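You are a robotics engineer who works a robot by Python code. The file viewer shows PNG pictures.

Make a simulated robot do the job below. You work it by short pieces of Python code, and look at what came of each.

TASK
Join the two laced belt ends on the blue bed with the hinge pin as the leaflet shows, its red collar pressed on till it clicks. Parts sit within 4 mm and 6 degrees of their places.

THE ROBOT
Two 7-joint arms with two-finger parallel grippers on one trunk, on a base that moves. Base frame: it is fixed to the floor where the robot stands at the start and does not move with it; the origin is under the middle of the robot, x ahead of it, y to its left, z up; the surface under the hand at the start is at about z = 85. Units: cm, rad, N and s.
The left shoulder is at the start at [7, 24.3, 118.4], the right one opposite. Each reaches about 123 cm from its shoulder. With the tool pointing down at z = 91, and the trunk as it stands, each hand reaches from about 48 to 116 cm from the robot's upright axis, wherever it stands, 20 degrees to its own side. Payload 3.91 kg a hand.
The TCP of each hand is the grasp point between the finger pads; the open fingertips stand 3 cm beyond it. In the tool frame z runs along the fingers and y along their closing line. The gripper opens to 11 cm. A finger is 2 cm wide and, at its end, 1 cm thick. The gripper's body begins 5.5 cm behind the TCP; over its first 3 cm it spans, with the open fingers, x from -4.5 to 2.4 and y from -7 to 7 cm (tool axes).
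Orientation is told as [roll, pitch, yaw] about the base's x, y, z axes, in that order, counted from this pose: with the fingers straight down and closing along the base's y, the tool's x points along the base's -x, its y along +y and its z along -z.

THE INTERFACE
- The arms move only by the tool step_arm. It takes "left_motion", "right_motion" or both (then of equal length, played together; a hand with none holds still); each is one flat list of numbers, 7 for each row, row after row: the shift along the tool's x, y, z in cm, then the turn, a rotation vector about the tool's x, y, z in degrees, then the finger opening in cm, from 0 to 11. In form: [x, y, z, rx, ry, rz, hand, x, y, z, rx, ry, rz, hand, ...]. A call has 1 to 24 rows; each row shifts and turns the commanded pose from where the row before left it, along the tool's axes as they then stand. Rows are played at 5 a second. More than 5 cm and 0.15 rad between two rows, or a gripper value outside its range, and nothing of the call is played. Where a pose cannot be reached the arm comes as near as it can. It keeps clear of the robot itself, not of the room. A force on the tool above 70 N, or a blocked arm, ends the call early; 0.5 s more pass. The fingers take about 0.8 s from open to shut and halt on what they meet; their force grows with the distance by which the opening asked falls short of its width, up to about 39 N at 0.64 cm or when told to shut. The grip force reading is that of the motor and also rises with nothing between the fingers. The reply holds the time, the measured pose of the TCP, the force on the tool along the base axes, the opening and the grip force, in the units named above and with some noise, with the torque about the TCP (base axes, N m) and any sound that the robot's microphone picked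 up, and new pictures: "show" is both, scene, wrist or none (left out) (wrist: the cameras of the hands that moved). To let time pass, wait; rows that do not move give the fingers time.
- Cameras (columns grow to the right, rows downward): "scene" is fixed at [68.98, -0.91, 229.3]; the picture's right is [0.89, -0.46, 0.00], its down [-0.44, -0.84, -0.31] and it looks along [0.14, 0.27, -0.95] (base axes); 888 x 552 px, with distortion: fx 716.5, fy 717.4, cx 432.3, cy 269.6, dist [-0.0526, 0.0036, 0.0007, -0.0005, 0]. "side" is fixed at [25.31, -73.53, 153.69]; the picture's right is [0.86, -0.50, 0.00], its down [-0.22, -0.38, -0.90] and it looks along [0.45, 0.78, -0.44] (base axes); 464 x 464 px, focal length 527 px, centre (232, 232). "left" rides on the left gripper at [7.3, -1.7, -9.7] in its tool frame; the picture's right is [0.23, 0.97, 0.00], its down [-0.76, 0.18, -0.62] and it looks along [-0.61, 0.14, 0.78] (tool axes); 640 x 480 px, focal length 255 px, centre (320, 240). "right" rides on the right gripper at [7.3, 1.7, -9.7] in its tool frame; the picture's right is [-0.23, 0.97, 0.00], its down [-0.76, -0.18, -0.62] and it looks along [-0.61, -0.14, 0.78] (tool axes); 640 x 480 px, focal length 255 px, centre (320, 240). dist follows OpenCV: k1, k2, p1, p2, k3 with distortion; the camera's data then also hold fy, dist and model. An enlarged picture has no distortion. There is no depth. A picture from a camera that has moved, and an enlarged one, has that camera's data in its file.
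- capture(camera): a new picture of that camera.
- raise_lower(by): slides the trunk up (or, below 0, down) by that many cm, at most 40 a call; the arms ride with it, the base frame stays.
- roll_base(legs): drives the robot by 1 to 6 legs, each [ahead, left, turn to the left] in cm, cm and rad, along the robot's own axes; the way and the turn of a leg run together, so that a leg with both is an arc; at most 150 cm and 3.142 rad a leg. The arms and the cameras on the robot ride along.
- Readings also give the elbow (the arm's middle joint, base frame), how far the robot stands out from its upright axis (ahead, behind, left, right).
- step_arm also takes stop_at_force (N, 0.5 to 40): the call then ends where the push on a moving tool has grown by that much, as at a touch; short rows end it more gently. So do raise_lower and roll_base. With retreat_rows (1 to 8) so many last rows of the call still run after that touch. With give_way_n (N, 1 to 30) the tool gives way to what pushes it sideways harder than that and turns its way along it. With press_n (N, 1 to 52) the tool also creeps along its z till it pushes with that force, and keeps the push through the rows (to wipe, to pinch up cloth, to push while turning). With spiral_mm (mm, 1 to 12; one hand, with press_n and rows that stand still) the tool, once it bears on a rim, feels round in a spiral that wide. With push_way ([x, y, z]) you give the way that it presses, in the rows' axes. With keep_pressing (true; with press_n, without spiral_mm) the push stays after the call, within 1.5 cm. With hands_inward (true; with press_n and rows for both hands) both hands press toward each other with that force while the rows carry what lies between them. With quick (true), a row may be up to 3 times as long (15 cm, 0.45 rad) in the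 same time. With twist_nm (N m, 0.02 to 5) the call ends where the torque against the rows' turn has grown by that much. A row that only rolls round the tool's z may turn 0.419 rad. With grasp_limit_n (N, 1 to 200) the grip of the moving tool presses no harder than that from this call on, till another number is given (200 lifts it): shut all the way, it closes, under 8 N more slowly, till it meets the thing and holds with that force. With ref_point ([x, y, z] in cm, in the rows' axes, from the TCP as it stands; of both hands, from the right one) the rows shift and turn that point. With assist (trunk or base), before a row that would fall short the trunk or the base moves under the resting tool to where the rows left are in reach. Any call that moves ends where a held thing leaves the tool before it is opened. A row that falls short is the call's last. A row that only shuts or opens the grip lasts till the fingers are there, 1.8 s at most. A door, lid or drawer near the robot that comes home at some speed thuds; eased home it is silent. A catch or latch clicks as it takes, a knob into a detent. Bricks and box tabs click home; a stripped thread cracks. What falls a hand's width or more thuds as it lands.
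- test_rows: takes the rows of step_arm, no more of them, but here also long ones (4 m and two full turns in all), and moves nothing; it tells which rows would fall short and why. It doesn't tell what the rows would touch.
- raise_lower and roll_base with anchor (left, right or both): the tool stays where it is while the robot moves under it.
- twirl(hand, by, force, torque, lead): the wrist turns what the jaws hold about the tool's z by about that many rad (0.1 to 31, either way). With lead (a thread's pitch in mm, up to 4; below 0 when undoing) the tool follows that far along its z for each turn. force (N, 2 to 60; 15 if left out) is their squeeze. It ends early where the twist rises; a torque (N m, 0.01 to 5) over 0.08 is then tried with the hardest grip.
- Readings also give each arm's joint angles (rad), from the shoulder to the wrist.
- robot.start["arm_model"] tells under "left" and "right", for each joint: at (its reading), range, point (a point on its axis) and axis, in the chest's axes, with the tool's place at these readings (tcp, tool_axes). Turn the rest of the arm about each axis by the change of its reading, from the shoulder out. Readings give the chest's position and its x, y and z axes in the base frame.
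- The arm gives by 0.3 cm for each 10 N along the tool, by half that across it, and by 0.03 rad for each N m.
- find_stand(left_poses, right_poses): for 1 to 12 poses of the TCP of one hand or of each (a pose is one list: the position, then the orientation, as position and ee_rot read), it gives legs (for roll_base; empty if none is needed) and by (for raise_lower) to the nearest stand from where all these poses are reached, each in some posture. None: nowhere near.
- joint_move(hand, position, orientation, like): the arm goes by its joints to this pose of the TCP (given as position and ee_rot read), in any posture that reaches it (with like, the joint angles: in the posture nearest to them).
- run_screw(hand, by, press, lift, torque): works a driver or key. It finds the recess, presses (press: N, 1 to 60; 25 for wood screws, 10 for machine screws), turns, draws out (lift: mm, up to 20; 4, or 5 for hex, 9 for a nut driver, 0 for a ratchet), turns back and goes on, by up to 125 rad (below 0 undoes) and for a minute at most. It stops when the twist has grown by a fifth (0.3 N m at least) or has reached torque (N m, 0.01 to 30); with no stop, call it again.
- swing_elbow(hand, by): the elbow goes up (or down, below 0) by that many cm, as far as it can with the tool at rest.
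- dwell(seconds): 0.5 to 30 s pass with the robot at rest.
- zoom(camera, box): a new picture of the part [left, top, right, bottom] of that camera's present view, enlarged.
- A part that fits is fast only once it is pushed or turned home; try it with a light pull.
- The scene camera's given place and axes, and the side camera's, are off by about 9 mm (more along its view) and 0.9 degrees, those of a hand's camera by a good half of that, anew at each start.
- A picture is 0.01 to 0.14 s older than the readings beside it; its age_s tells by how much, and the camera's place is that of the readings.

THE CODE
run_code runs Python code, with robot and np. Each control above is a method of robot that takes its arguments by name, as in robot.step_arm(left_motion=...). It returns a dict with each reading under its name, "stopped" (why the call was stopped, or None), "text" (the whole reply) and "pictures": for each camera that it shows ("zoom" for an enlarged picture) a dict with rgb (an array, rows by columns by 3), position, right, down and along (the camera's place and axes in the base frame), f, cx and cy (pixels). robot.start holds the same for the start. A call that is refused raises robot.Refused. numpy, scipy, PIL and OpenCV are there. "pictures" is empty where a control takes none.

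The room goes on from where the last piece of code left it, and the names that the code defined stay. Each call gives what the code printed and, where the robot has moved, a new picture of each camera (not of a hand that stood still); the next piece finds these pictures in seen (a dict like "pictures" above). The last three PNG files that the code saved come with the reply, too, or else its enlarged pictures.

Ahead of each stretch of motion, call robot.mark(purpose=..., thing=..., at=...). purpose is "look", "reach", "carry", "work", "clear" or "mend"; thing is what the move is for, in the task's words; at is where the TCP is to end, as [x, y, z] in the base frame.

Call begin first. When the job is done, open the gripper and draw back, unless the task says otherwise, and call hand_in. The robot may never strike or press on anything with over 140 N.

Request:
begin()

```text
The code runs in /workdir/runs/start0.
time_s: 0.0
left_position: [75.78, 47.05, 112.32]
left_ee_rot: [-0.001, 0.002, 0.0]
left_wrist_force: [0.3, -0.8, -0.1]
left_moment: [-0.03, -0.01, 0.0]
left_width: 10.99
left_gripper_force: 0.1
left_joint angles: [1.23, 1.051, -0.843, 1.747, 1.463, -2.012, 0.609]
left_elbow: [35.42, 69.84, 110.86]
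right_position: [73.22, -10.75, 115.19]
right_ee_rot: [-0.002, 0.001, 0.0]
right_wrist_force: [-0.5, 0.1, 0.0]
right_moment: [0.02, -0.02, 0.02]
right_width: 11.04
right_gripper_force: 0.0
right_joint angles: [1.428, 0.602, -1.061, 1.859, -1.576, 2.011, -1.918]
right_elbow: [53.22, -52.11, 113.42]
trunk travel left (down, up): [-62.9, 31.1]
robot x, y, heading: [-0.24, 0.05, -0.001]
stands out: [82.4, 27.0, 79.7, 61.3]
chest position: [1.16, 0.3, 118.31]
chest axes: [[1.0, 0.0, -0.0098], [0.0, 1.0, -0.0021], [0.0098, 0.0021, 0.9999]]
at 0 s; pictures: scene, right, left, side
```

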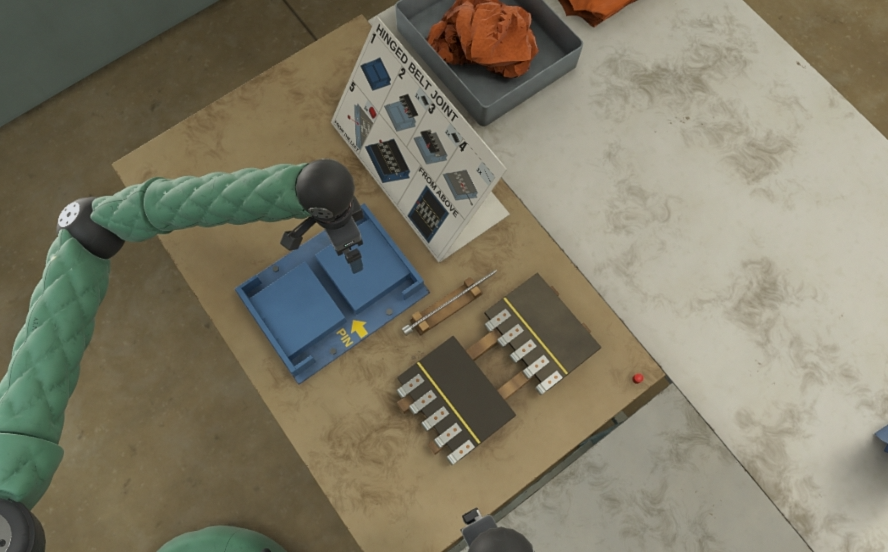

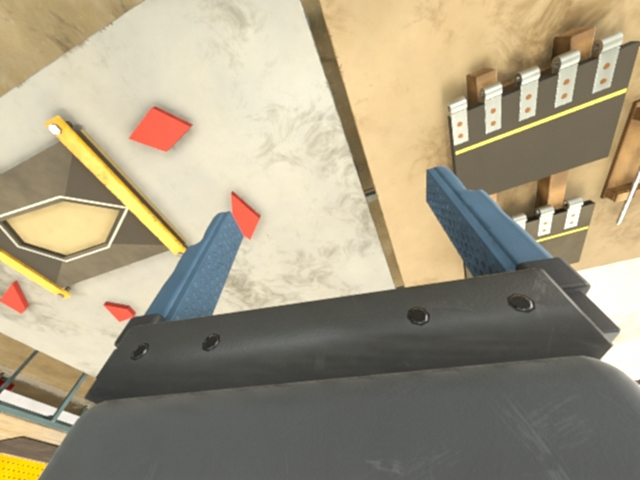

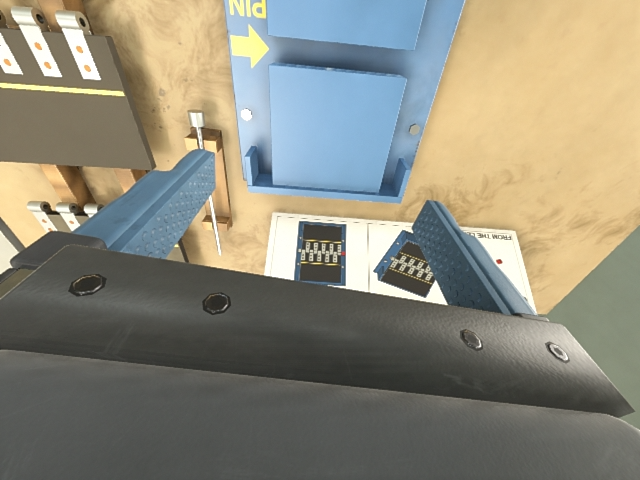

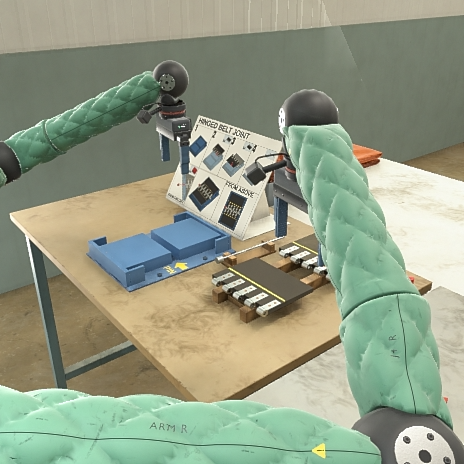

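```python
from PIL import Image
import cv2
def sv(p,name,scale=1):
    im=Image.fromarray(np.asarray(p['rgb']).astype(np.uint8))
    if scale!=1: im=im.resize((int(im.width*scale),int(im.height*scale)),Image.LANCZOS)
    im.save(name)
z=robot.zoom(camera='scene',box=[320,10,520,270]); p=z['pictures']['zoom']; print({k:v for k,v in p.items() if k!='rgb'},p['rgb'].shape); sv(p,'a.png')
z=robot.zoom(camera='side',box=[160,105,290,245]); p=z['pictures']['zoom']; print({k:v for k,v in p.items() if k!='rgb'},p['rgb'].shape); sv(p,'b.png')
print(robot.start.keys())
print(robot.start['arm_model'])
```

```text
{'position': array([ 68.98,  -0.91, 229.3 ]), 'right': array([ 0.8872, -0.4613,  0.    ]), 'down': array([-0.4386, -0.8437, -0.3095]), 'along': array([ 0.1428,  0.2746, -0.9509]), 'f': 1502.3, 'cx': 469.8, 'cy': 548.4, 'age_s': 0.054} (549, 888, 3)
{'position': array([ 25.31, -73.53, 153.69]), 'right': array([ 0.8647, -0.5023,  0.    ]), 'down': array([-0.2193, -0.3775, -0.8997]), 'along': array([ 0.4519,  0.7779, -0.4366]), 'f': 1747.0, 'cx': 255.2, 'cy': 420.9, 'age_s': 0.087} (464, 464, 3)
dict_keys(['stopped', 'text', 'time_s', 'left_position', 'left_ee_rot', 'left_wrist_force', 'left_moment', 'left_width', 'left_gripper_force', 'left_joint angles', 'left_elbow', 'right_position', 'right_ee_rot', 'right_wrist_force', 'right_moment', 'right_width', 'right_gripper_force', 'right_joint angles', 'right_elbow', 'trunk travel left (down, up)', 'robot x, y, heading', 'stands out', 'chest position', 'chest axes', 'pictures', 'arm_model'])
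{'left': {'at': [1.23028, 1.05104, -0.84317, 1.74777, 1.46293, -2.01289, 0.60964], 'range': [[-1.15192, 2.96706], [-0.40143, 2.56563], [-2.56563, 2.56563], [0.03491, 2.51327], [-2.86234, 2.86234], [-2.00713, 2.00713], [-3.00197, 3.00197]], 'point': [[5.84, 15.34, 0.17], [5.84, 24.0, 0.18], [13.46, 38.09, -2.4], [34.31, 69.58, -6.89], [48.29, 64.22, -0.18], [73.18, 46.61, 14.73], [73.28, 46.63, 9.23]], 'axis': [[0.0, -1.0, -0.0021], [0.3248, -0.002, 0.9458], [-0.4697, -0.8683, 0.1595], [0.3034, -0.3284, -0.8945], [-0.7334, 0.5188, -0.4393], [-0.5721, -0.8201, -0.0134], [-0.0182, -0.0037, 0.9998]], 'slides': [False, False, False, False, False, False, False], 'tcp': [73.53, 46.68, -4.27], 'tool_axes': [[-0.9998, -0.0003, -0.0182], [-0.0004, 1.0, 0.0037], [0.0182, 0.0037, -0.9998]]}, 'right': {'at': [1.42681, 0.60214, -1.06133, 1.85878, -1.57586, 2.00992, -1.91847], 'range': [[-1.15192, 2.96706], [-0.40143, 2.56563], [-2.56563, 2.56563], [0.03491, 2.51327], [-2.86234, 2.86234], [-2.00713, 2.00713], [-3.00197, 3.00197]], 'point': [[5.84, -15.84, 0.1], [5.84, -24.5, 0.08], [19.09, -33.68, -1.72], [52.07, -52.45, -4.39], [60.36, -40.13, 2.58], [70.55, -11.29, 17.28], [70.66, -11.27, 11.79]], 'axis': [[0.0, -1.0, -0.0021], [-0.1337, 0.0021, -0.991], [0.8167, -0.5662, -0.1114], [-0.1571, -0.4039, 0.9012], [0.3004, 0.8498, 0.4332], [-0.94, 0.3408, -0.0168], [0.0188, 0.0027, -0.9998]], 'slides': [False, False, False, False, False, False, False], 'tcp': [70.91, -11.23, -1.71], 'tool_axes': [[-0.9998, 0.0001, -0.0188], [0.0001, 1.0, 0.0027], [0.0188, 0.0027, -0.9998]]}}
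at 0 s; pictures: a.png, b.png
```

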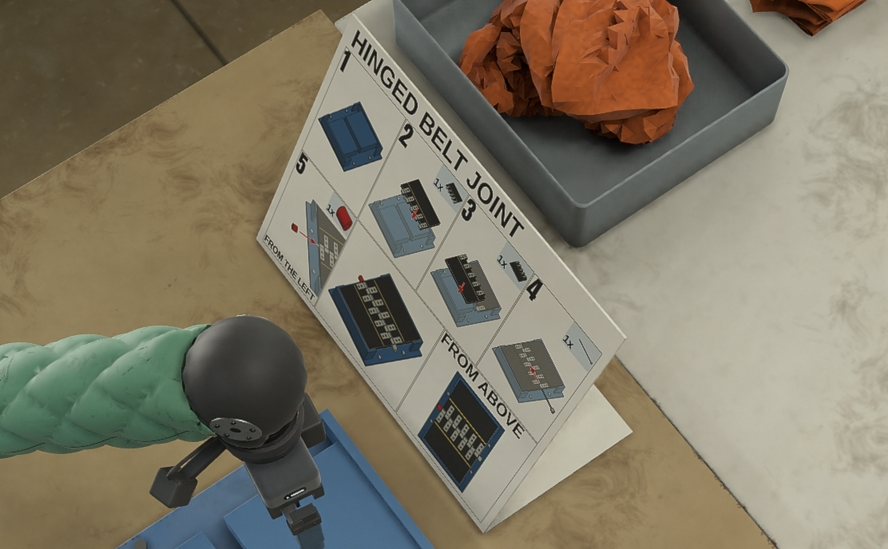

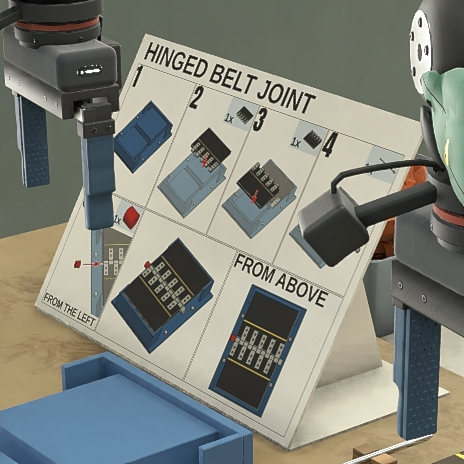

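```python
def Z(cam,box):
    return robot.zoom(camera=cam,box=list(box))['pictures']['zoom']
p=Z('scene',[375,75,465,170]); sv(p,'a.png'); print(p['f'])
p=Z('scene',[400,155,495,250]); sv(p,'b.png')
p=Z('scene',[330,80,420,190]); sv(p,'c.png')
```

```text
4113.9
at 0 s; pictures: a.png, b.png, c.png
```

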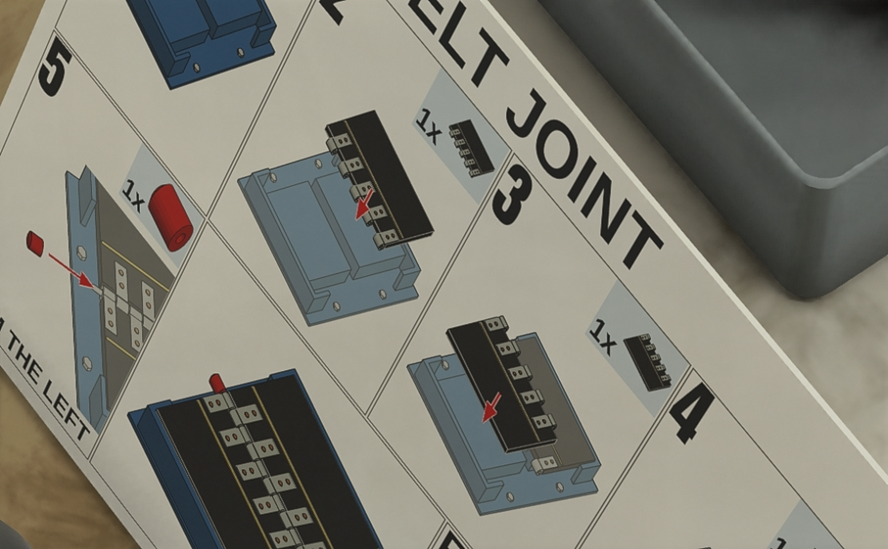

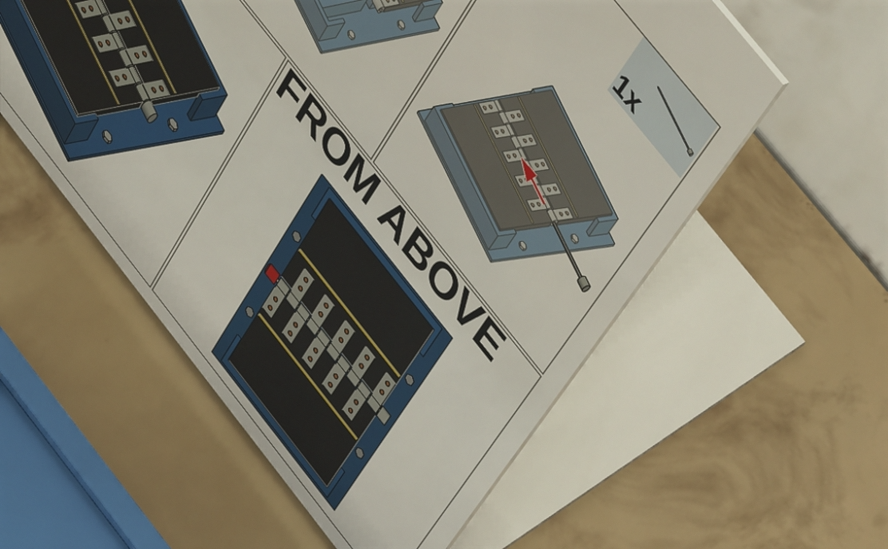

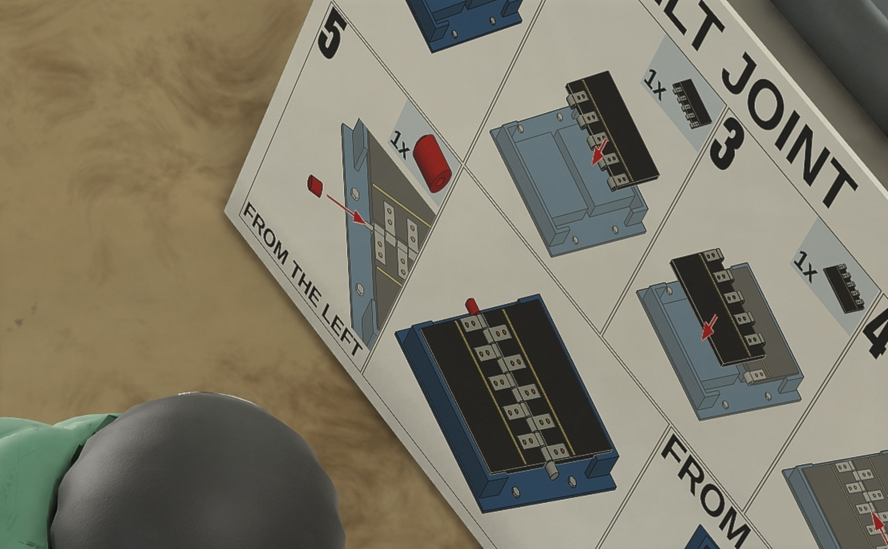

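```python
p=Z('side',[195,128,255,182]); sv(p,'a.png',2); print(p['f'])
p=Z('side',[165,160,225,220]); sv(p,'b.png',2)
p=Z('side',[210,178,265,235]); sv(p,'c.png',2)
```

```text
4076.4
at 0 s; pictures: a.png, b.png, c.png
```

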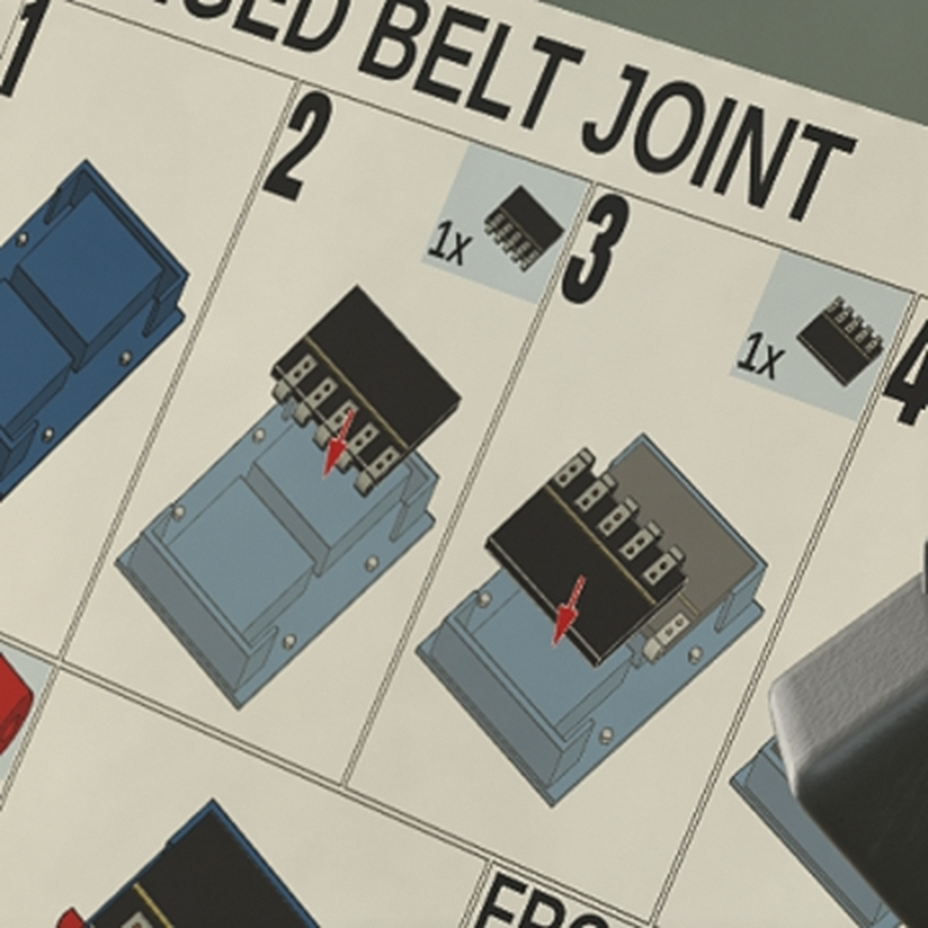

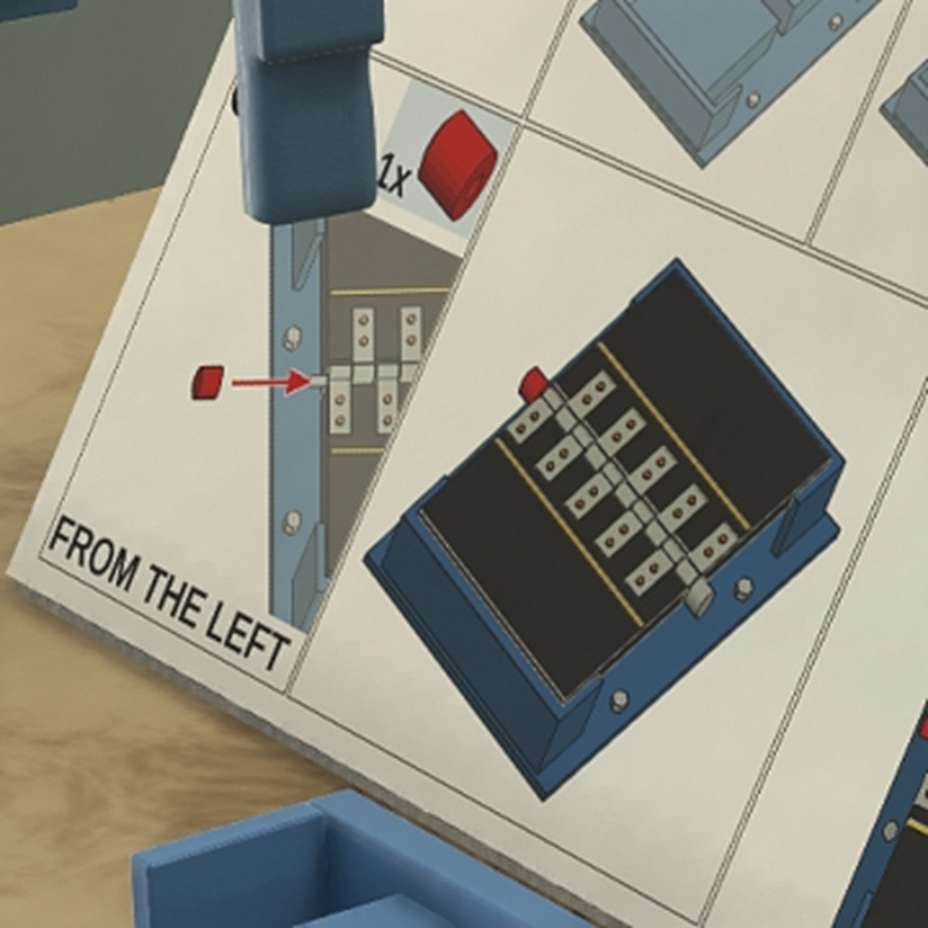

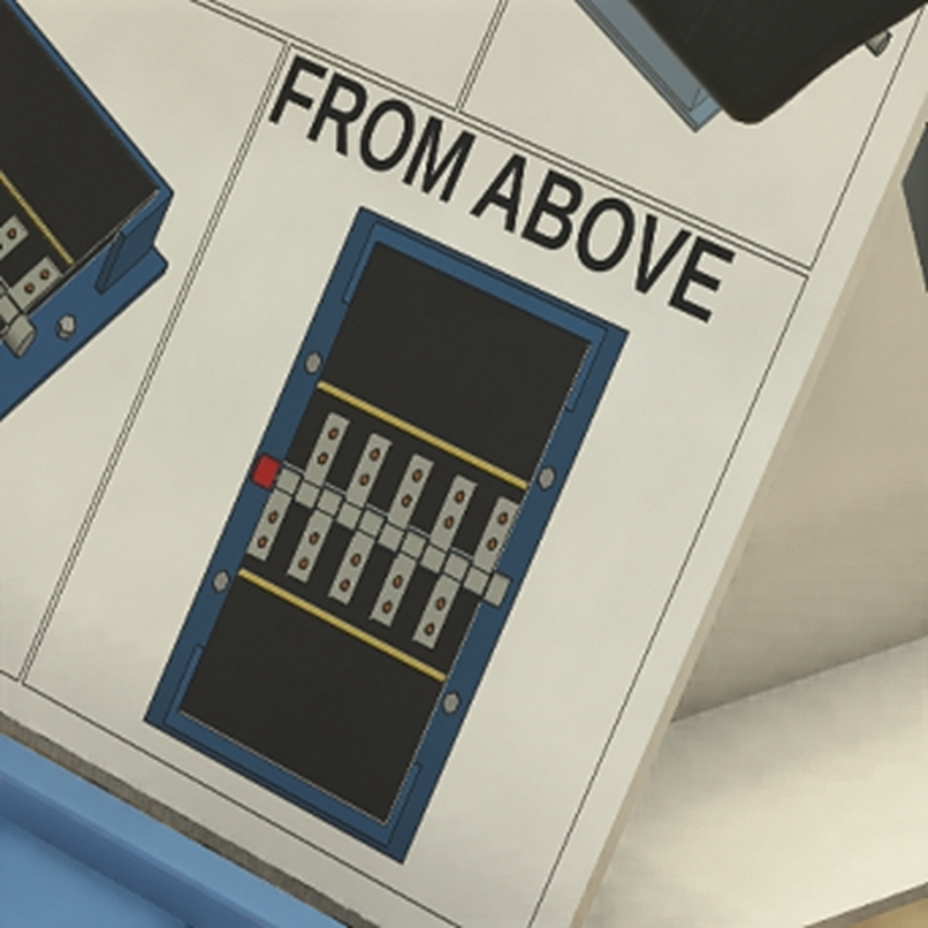

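```python
S={}
S['bed']=Z('scene',[225,195,440,390]); sv(S['bed'],'a.png',1.5)
S['belts']=Z('scene',[385,260,610,470]); sv(S['belts'],'b.png',1.5)
S['col']=Z('scene',[610,355,666,400]); sv(S['col'],'c.png')
for k in S: print(k,S[k]['f'],S[k]['cx'],S[k]['cy'])
```

```text
bed 2011.4 725.6 210.2
belts 1863.4 272.8 25.1
col 8633.7 -2050.4 -1031.4
at 0 s; pictures: a.png, b.png, c.png
```

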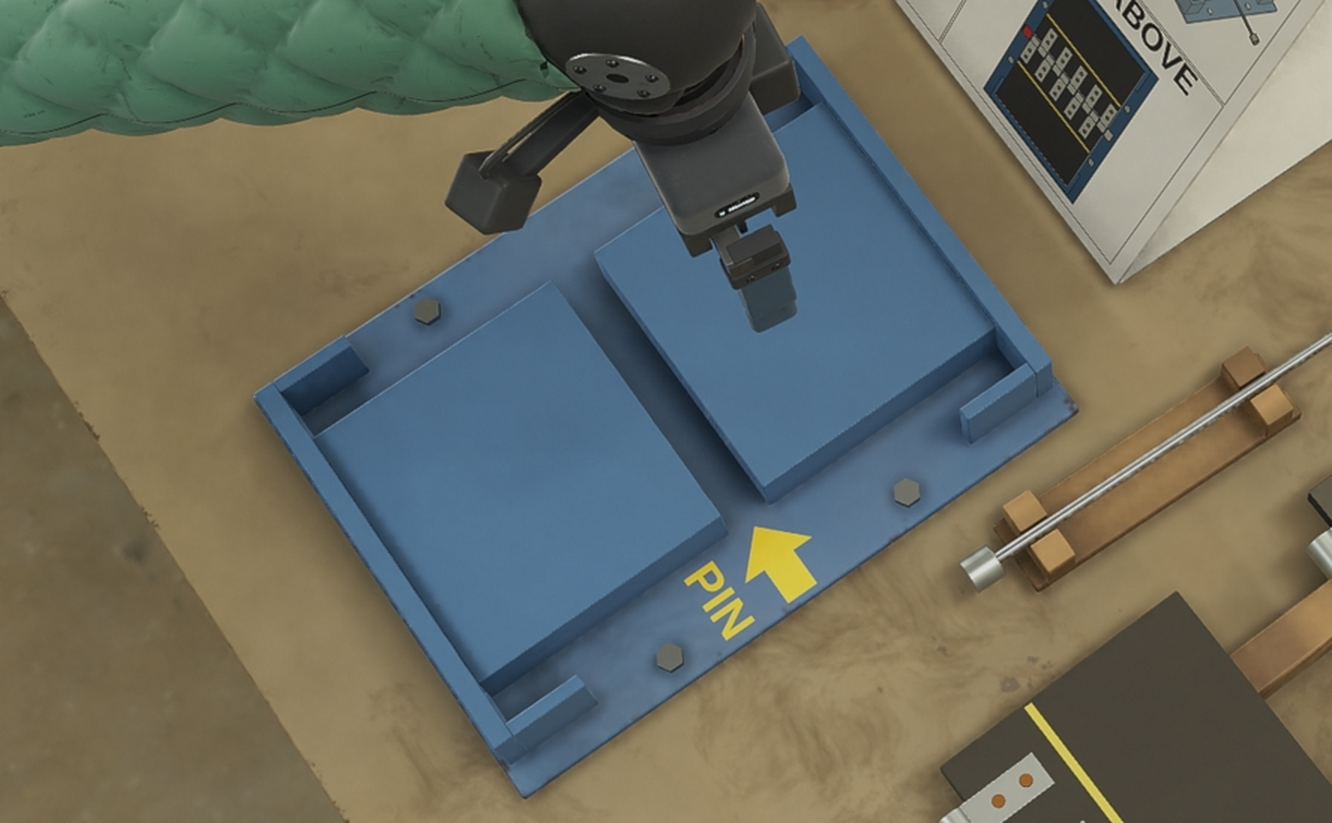

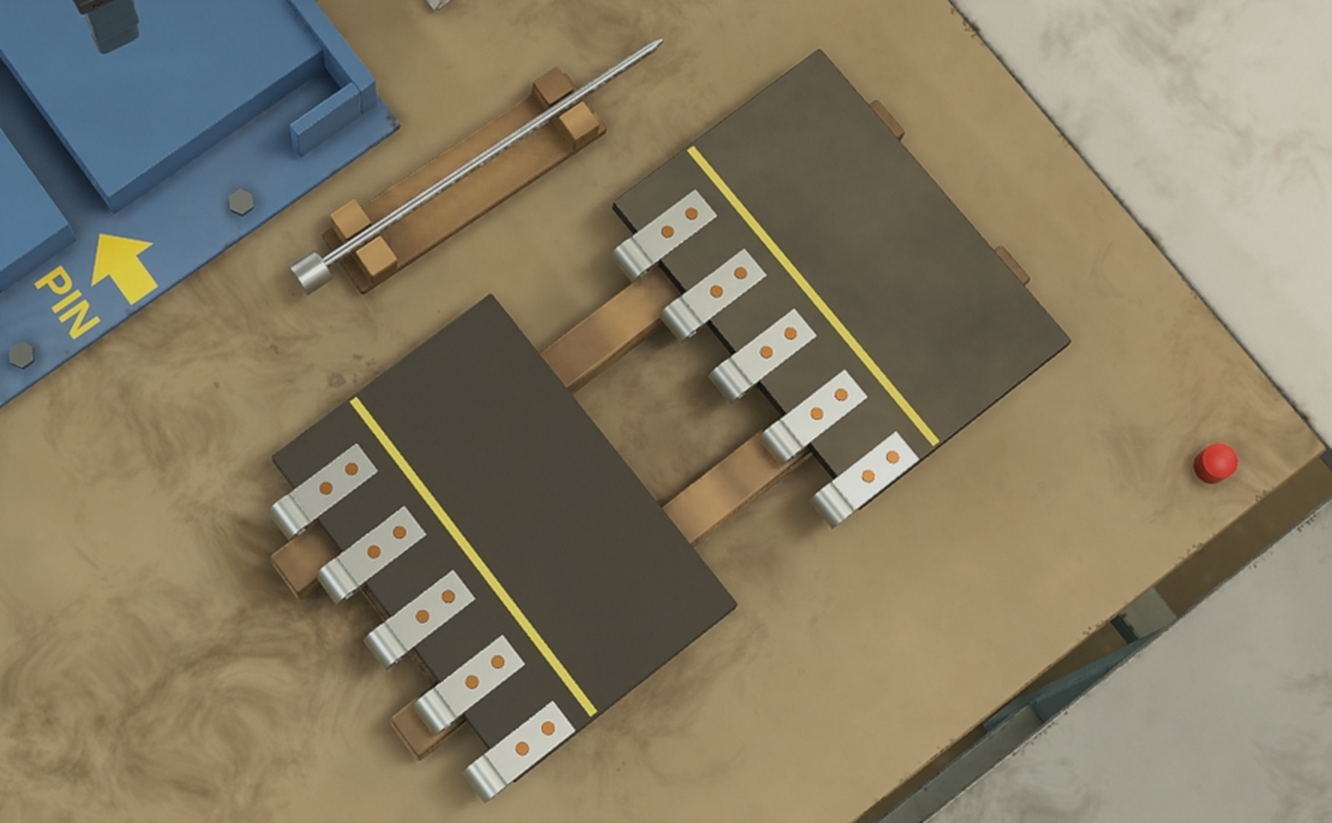

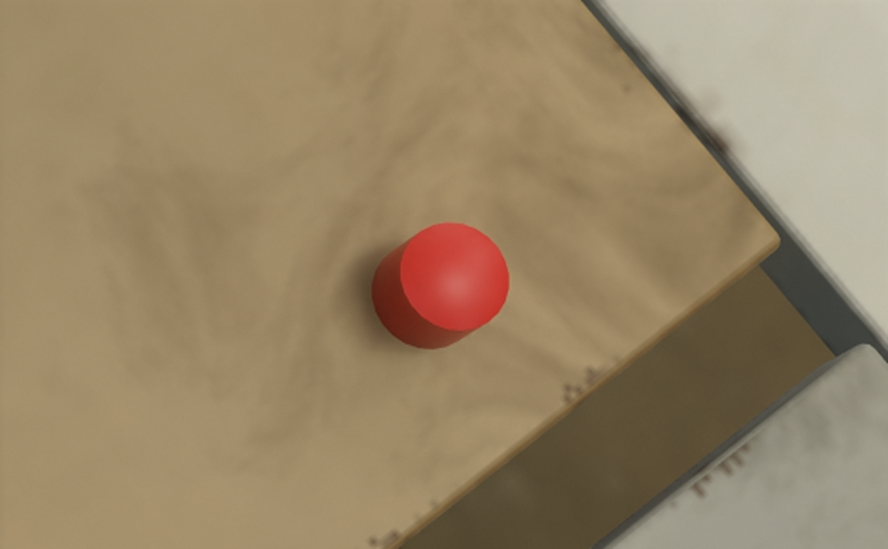

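```python
D={}
D['bed']=Z('side',[80,180,240,320]); sv(D['bed'],'a.png',2)
D['belts']=Z('side',[205,225,330,335]); sv(D['belts'],'b.png',2)
D['pin']=Z('side',[212,215,292,285]); sv(D['pin'],'c.png',2)
for k in D: print(k,D[k]['f'],D[k]['cx'],D[k]['cy'])
```

```text
bed 1528.6 440.8 179.8
belts 1956.7 100.2 53.8
pin 3057.3 116.0 127.6
at 0 s; pictures: a.png, b.png, c.png
```

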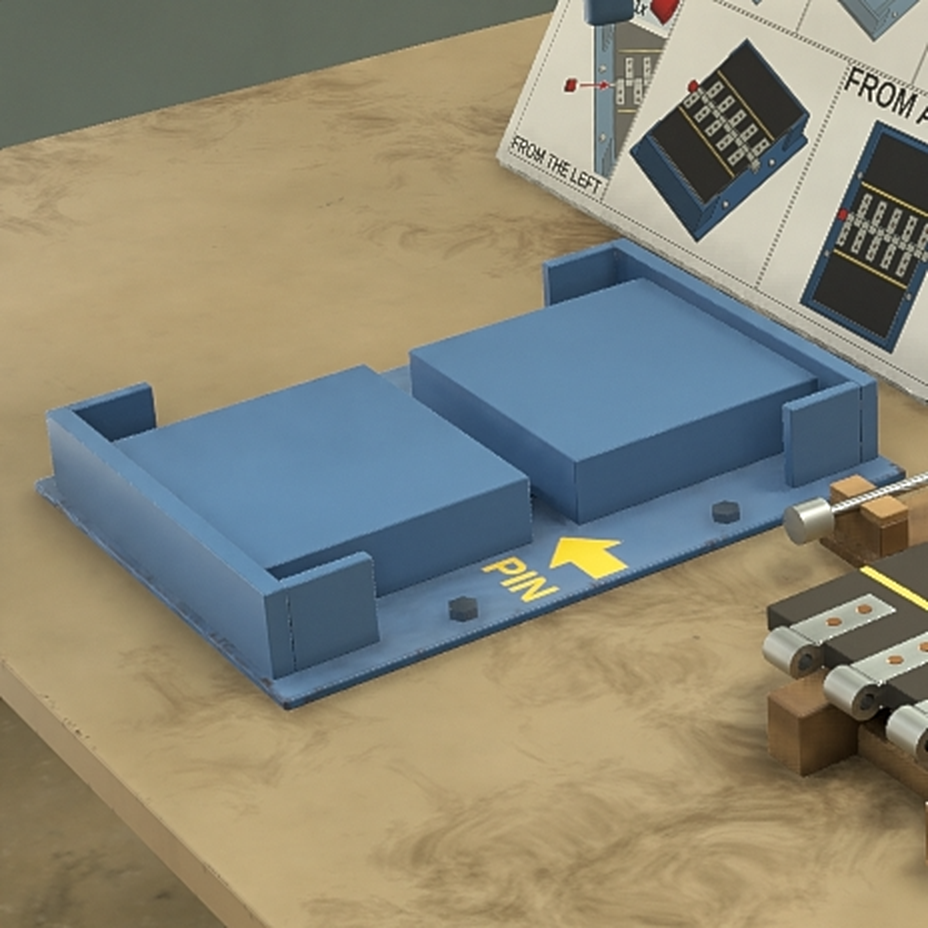

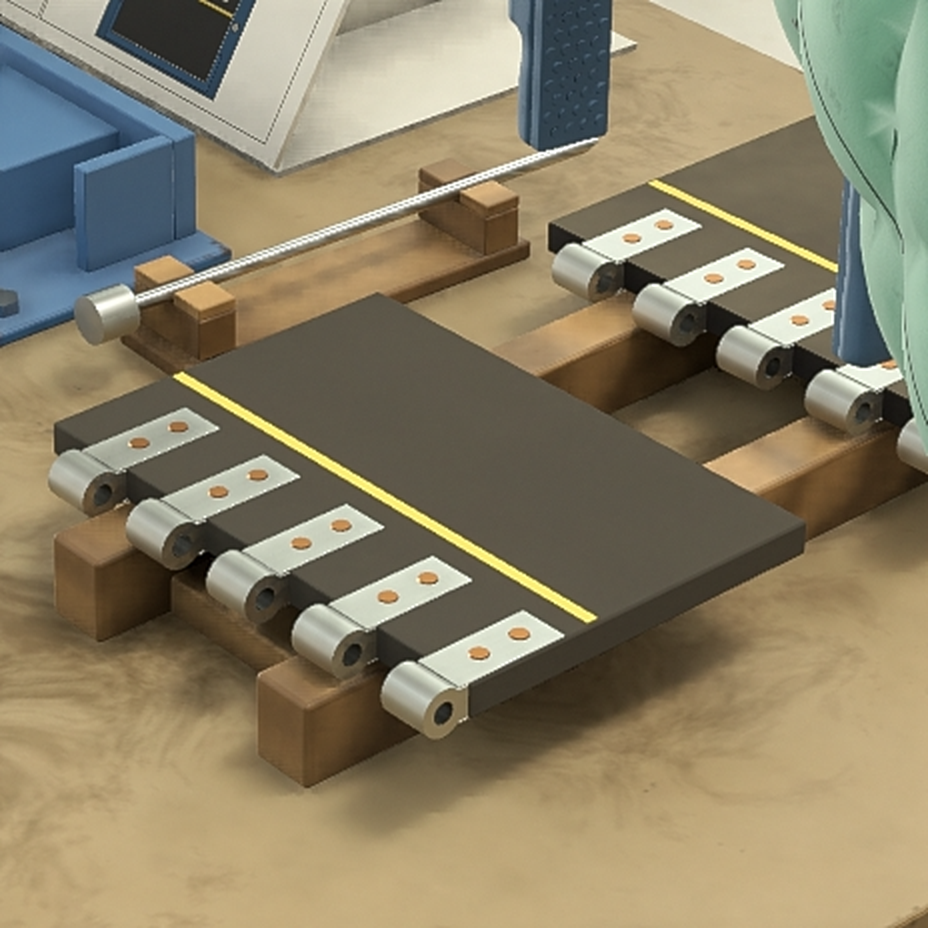

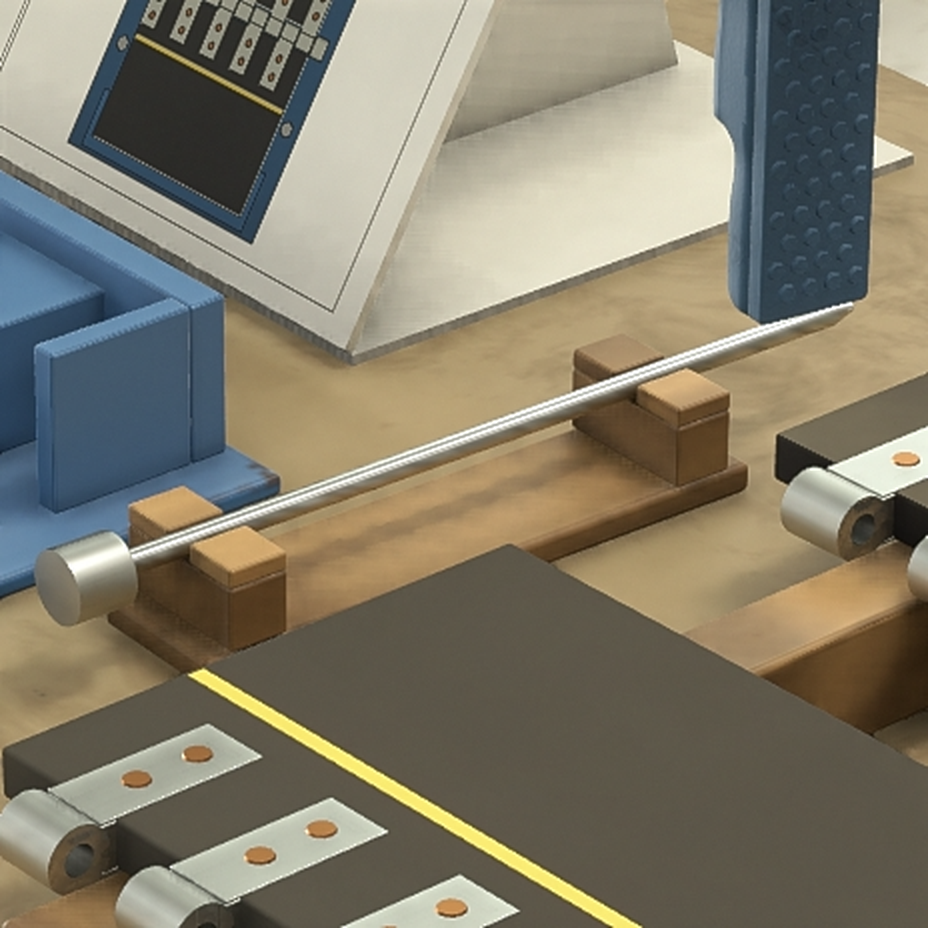

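```python
np.set_printoptions(precision=2,suppress=True,linewidth=150)
def ray(p,u,v,s=1):
    u=(u+0.5)/s-0.5; v=(v+0.5)/s-0.5
    d=np.array(p['along'])+np.array(p['right'])*(u-p['cx'])/p['f']+np.array(p['down'])*(v-p['cy'])/p['f']
    return np.array(p['position'],float),d/np.linalg.norm(d)
def onz(p,u,v,z,s=1):
    o,d=ray(p,u,v,s); return o+d*(z-o[2])/d[2]
def tri(*rays):
    A=np.zeros((3,3));b=np.zeros(3)
    for o,d in rays:
        M=np.eye(3)-np.outer(d,d);A+=M;b+=M@o
    x=np.linalg.solve(A,b)
    return x,[float(np.linalg.norm((np.eye(3)-np.outer(d,d))@(x-o))) for o,d in rays]
def proj(p,X,s=1):
    X=np.asarray(X,float)-np.array(p['position'])
    z=X@np.array(p['along'])
    return np.stack([((p['cx']+p['f']*(X@np.array(p['right']))/z)+.5)*s-.5,((p['cy']+p['f']*(X@np.array(p['down']))/z)+.5)*s-.5],-1)
pts={
'near blk mid-left':((549,282),(365,366)),
'near blk mid-right':((720,516),(528,477)),
'far blk mid-left':((595,255),(410,351)),
'far blk mid-right':((762,487),(577,461)),
'far blk far-left':((820,103),(642,280)),
'far blk far-right':((994,329),(816,379)),
'plate near right':((524,796),(287,703)),
'plate far right':((1078,408),(905,470)),
'wall near left out':((254,396),(49,413)),
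'wall far left out':((802,37),(624,240)),
'wall far right out':((1050,361),(877,376)),
'bolt nr':((669,657),(463,604)),
'bolt fr':((906,491),(725,508)),
}
for k,(a,b) in pts.items():
    print(k,*tri(ray(S['bed'],*a,1.5),ray(D['bed'],*b,2)))
pts={
'A back left':((491,294),(380,292)),
'A back right':((737,605),(804,522)),
'A front left':((273,458),(55,425)),
'A yellow l':((354,399),(180,375)),
'A yellow r':((593,713),(591,620)),
'B front left':((613,204),(549,222)),
'B yellow l':((691,149),(654,183)),
'pin tip':((661,41),(598,141)),
'pin head':((311,272),(108,314)),
'rivet':((548,728),(519,633)),
}
for k,(a,b) in pts.items():
    print(k,*tri(ray(S['belts'],*a,1.5),ray(D['belts'],*b,2)))
print(onz(S['col'],455,276,87),onz(S['col'],427,294,85))
print([ (k,{kk:vv for kk,vv in v.items() if kk!='rgb'}) for k,v in robot.start['pictures'].items()])
```

```text
near blk mid-left [68.52 52.3  90.19] [1.2827694788357213, 1.2827694788357484]
near blk mid-right [70.71 37.93 90.2 ] [1.0985689448816656, 1.0985689448816622]
far blk mid-left [71.   52.54 90.26] [1.198405986924945, 1.1984059869249462]
far blk mid-right [73.15 38.25 90.21] [1.1748965266690174, 1.1748965266690294]
far blk far-left [84.28 54.64 90.12] [1.2828368158482502, 1.2828368158482724]
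far blk far-right [86.47 40.21 90.12] [1.1351116299929576, 1.1351116299929302]
plate near right [56.69 30.92 86.77] [1.0575823059611298, 1.057582305961133]
plate far right [88.67 35.66 86.76] [1.1271622851767713, 1.1271622851767886]
wall near left out [53.71 53.26 91.09] [1.2773996215629033, 1.2773996215629075]
wall far left out [84.93 57.91 90.94] [1.255165194065387, 1.255165194065396]
wall far right out [88.02 37.2  91.16] [1.1620526107390245, 1.16205261073903]
bolt nr [65.6  33.6  87.43] [1.0812969444915463, 1.0812969444915477]
bolt fr [79.25 35.67 87.34] [1.1032565001716206, 1.1032565001716204]
A back left [88.11 24.61 90.3 ] [1.056635798071927, 1.0566357980719494]
A back right [91.28  5.33 90.54] [0.8628636275635639, 0.8628636275635426]
A front left [74.5  22.33 90.31] [0.9759864537835269, 0.9759864537835512]
A yellow l [79.46 23.07 90.34] [1.0186109395987282, 1.0186109395986997]
A yellow r [82.54  4.09 90.62] [0.8438511047671191, 0.8438511047671148]
B front left [95.87 25.85 90.36] [1.0766157547179032, 1.0766157547179078]
B yellow l [100.88  26.55  90.29] [1.097170907934475, 1.097170907934468]
pin tip [102.76  32.69  88.86] [1.1886525964642782, 1.1886525964642458]
pin head [80.65 30.2  88.88] [1.0676537760940175, 1.067653776094024]
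rivet [80.27  4.48 90.71] [0.8447840466954504, 0.8447840466954445]
[116.59   0.94  87.  ] [116.68   0.93  85.  ]
[('scene', {'position': array([ 68.98,  -0.91, 229.3 ]), 'right': array([ 0.89, -0.46,  0.  ]), 'down': array([-0.44, -0.84, -0.31]), 'along': array([ 0.14,  0.27, -0.95]), 'f': 716.5, 'cx': 432.3, 'cy': 269.6, 'fy': 717.4, 'dist': array([-0.05,  0.  ,  0.  , -0.  ,  0.  ]), 'model': 'radial', 'age_s': 0.054}), ('right', {'position': array([ 66.08,  -9.07, 124.94]), 'right': array([ 0.23,  0.97, -0.  ]), 'down': array([ 0.76, -0.18,  0.62]), 'along': array([ 0.61, -0.14, -0.78]), 'f': 255.3, 'cx': 320.0, 'cy': 240.0, 'age_s': 0.038}), ('left', {'position': array([ 68.31,  45.51, 121.91]), 'right': array([-0.23,  0.97,  0.  ]), 'down': array([0.76, 0.18, 0.62]), 'along': array([ 0.61,  0.14, -0.78]), 'f': 255.3, 'cx': 320.0, 'cy': 240.0, 'age_s': 0.028}), ('side', {'position': array([ 25.31, -73.53, 153.69]), 'right': array([ 0.86, -0.5 ,  0.  ]), 'down': array([-0.22, -0.38, -0.9 ]), 'along': array([ 0.45,  0.78, -0.44]), 'f': 527.1, 'cx': 232.0, 'cy': 232.0, 'age_s': 0.087})]
at 0 s; pictures: none, as the robot has not moved
```

```python
from scipy.spatial.transform import Rotation as Rot
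R0=np.array([[-1,0,0],[0,1,0],[0,0,-1.]])
def Rof(rpy): return Rot.from_euler('xyz',rpy).as_matrix()@R0
def rpyof(R): return Rot.from_matrix(R@R0.T).as_euler('xyz')
SZ={'scene':(888,552),'side':(464,464),'left':(640,480),'right':(640,480)}
def ZC(cam,u,v,k=6):
    W,H=SZ[cam]; w=W/k/2; h=H/k/2
    u=min(max(u,w),W-w); v=min(max(v,h),H-h)
    r=robot.zoom(camera=cam,box=[int(round(u-w)),int(round(v-h)),int(round(u+w)),int(round(v+h))])
    p=r['pictures']['zoom']; p['cam']=cam; p['reply']={k:v for k,v in r.items() if k!='pictures'}
    return p
F={}
F['sl']=ZC('scene',350,250); F['dl']=ZC('side',176,140); F['dr']=ZC('side',290,225,4)
print(F['sl']['reply'])
sv(F['sl'],'a.png',1.5); sv(F['dl'],'b.png',2); sv(F['dr'],'c.png',2)
```

```text
{'stopped': None, 'text': '5.96 times; it has an f, cx and cy of its own', '5.96 times; it has an f, cx and cy of its own': ''}
at 0 s; pictures: a.png, b.png, c.png
```

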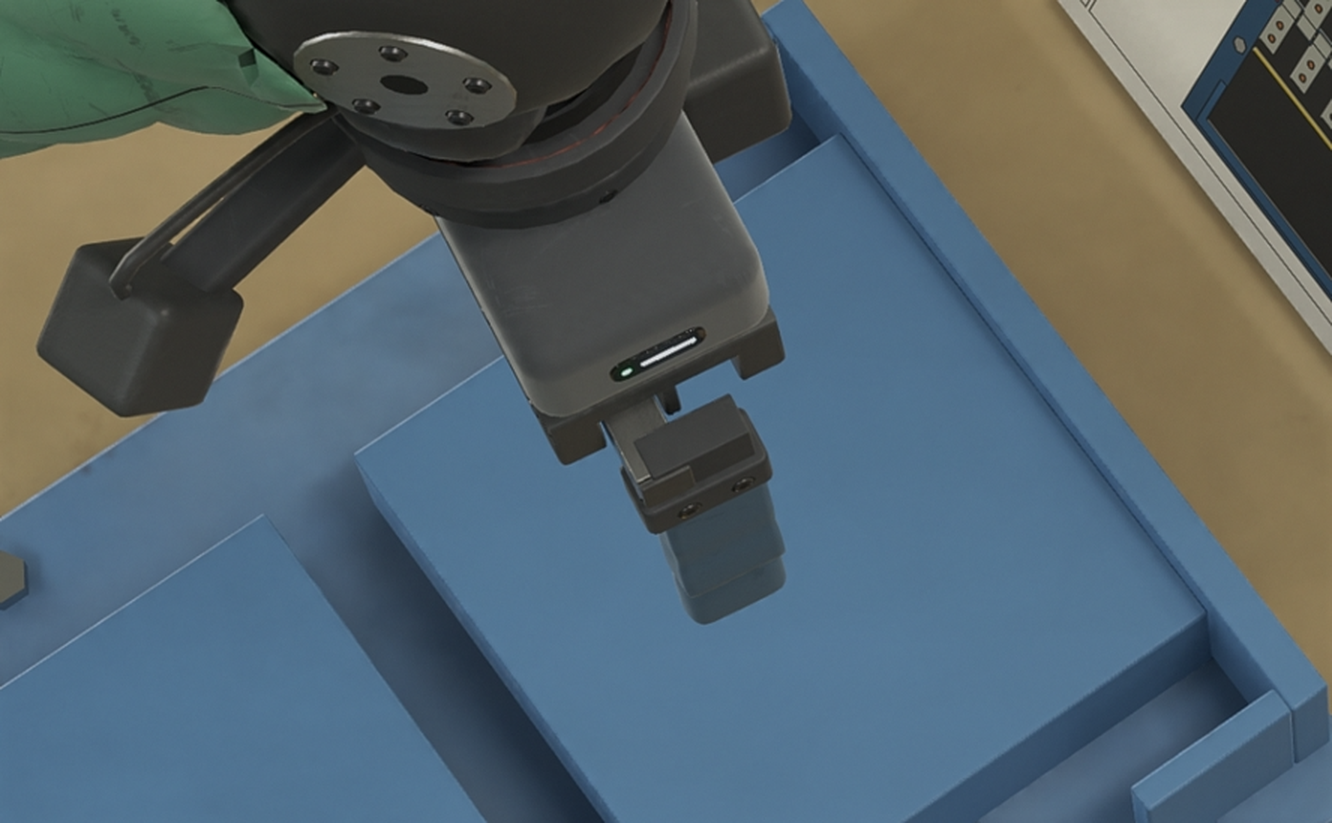

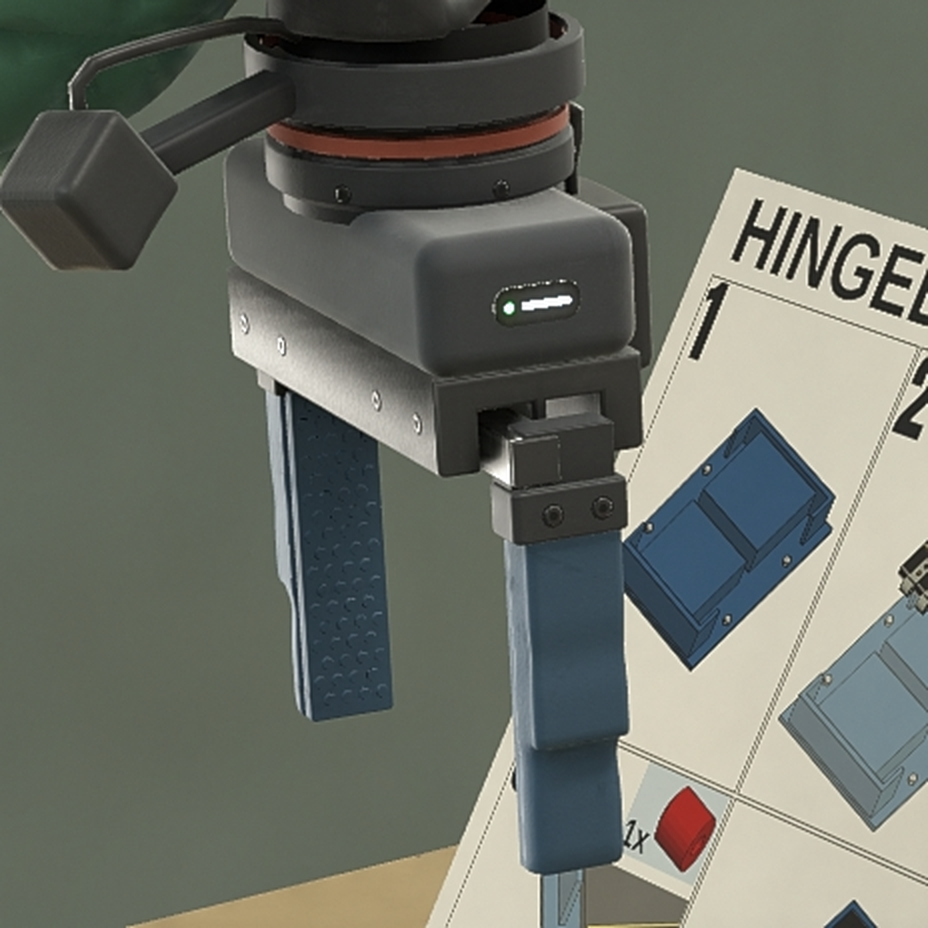

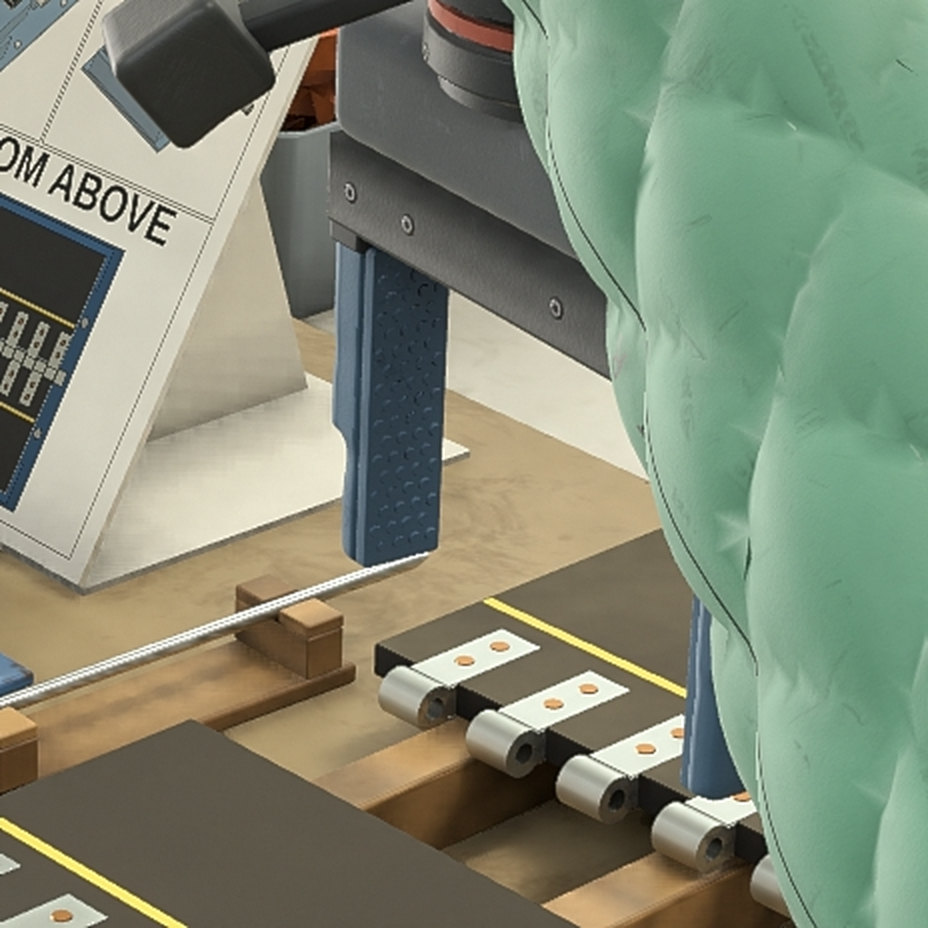

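```python
F['L1']=ZC('left',330,105,2.3); F['L2']=ZC('left',120,120,2.2); F['R1']=ZC('right',520,135,2.1)
for k in ['L1','L2','R1']: print({kk:vv for kk,vv in F[k].items() if kk not in('rgb','reply')})
sv(F['L1'],'a.png',2); sv(F['L2'],'b.png',2); sv(F['R1'],'c.png',2)
```

```text
{'position': array([ 68.31,  45.51, 121.91]), 'right': array([-0.23,  0.97,  0.  ]), 'down': array([0.76, 0.18, 0.62]), 'along': array([ 0.61,  0.14, -0.78]), 'f': 587.7, 'cx': 297.0, 'cy': 550.8, 'age_s': 0.028, 'cam': 'left'}
{'position': array([ 68.31,  45.51, 121.91]), 'right': array([-0.23,  0.97,  0.  ]), 'down': array([0.76, 0.18, 0.62]), 'along': array([ 0.61,  0.14, -0.78]), 'f': 561.5, 'cx': 703.8, 'cy': 503.9, 'age_s': 0.028, 'cam': 'left'}
{'position': array([ 66.08,  -9.07, 124.94]), 'right': array([ 0.23,  0.97, -0.  ]), 'down': array([ 0.76, -0.18,  0.62]), 'along': array([ 0.61, -0.14, -0.78]), 'f': 535.7, 'cx': -31.5, 'cy': 460.3, 'age_s': 0.038, 'cam': 'right'}
at 0 s; pictures: a.png, b.png, c.png
```

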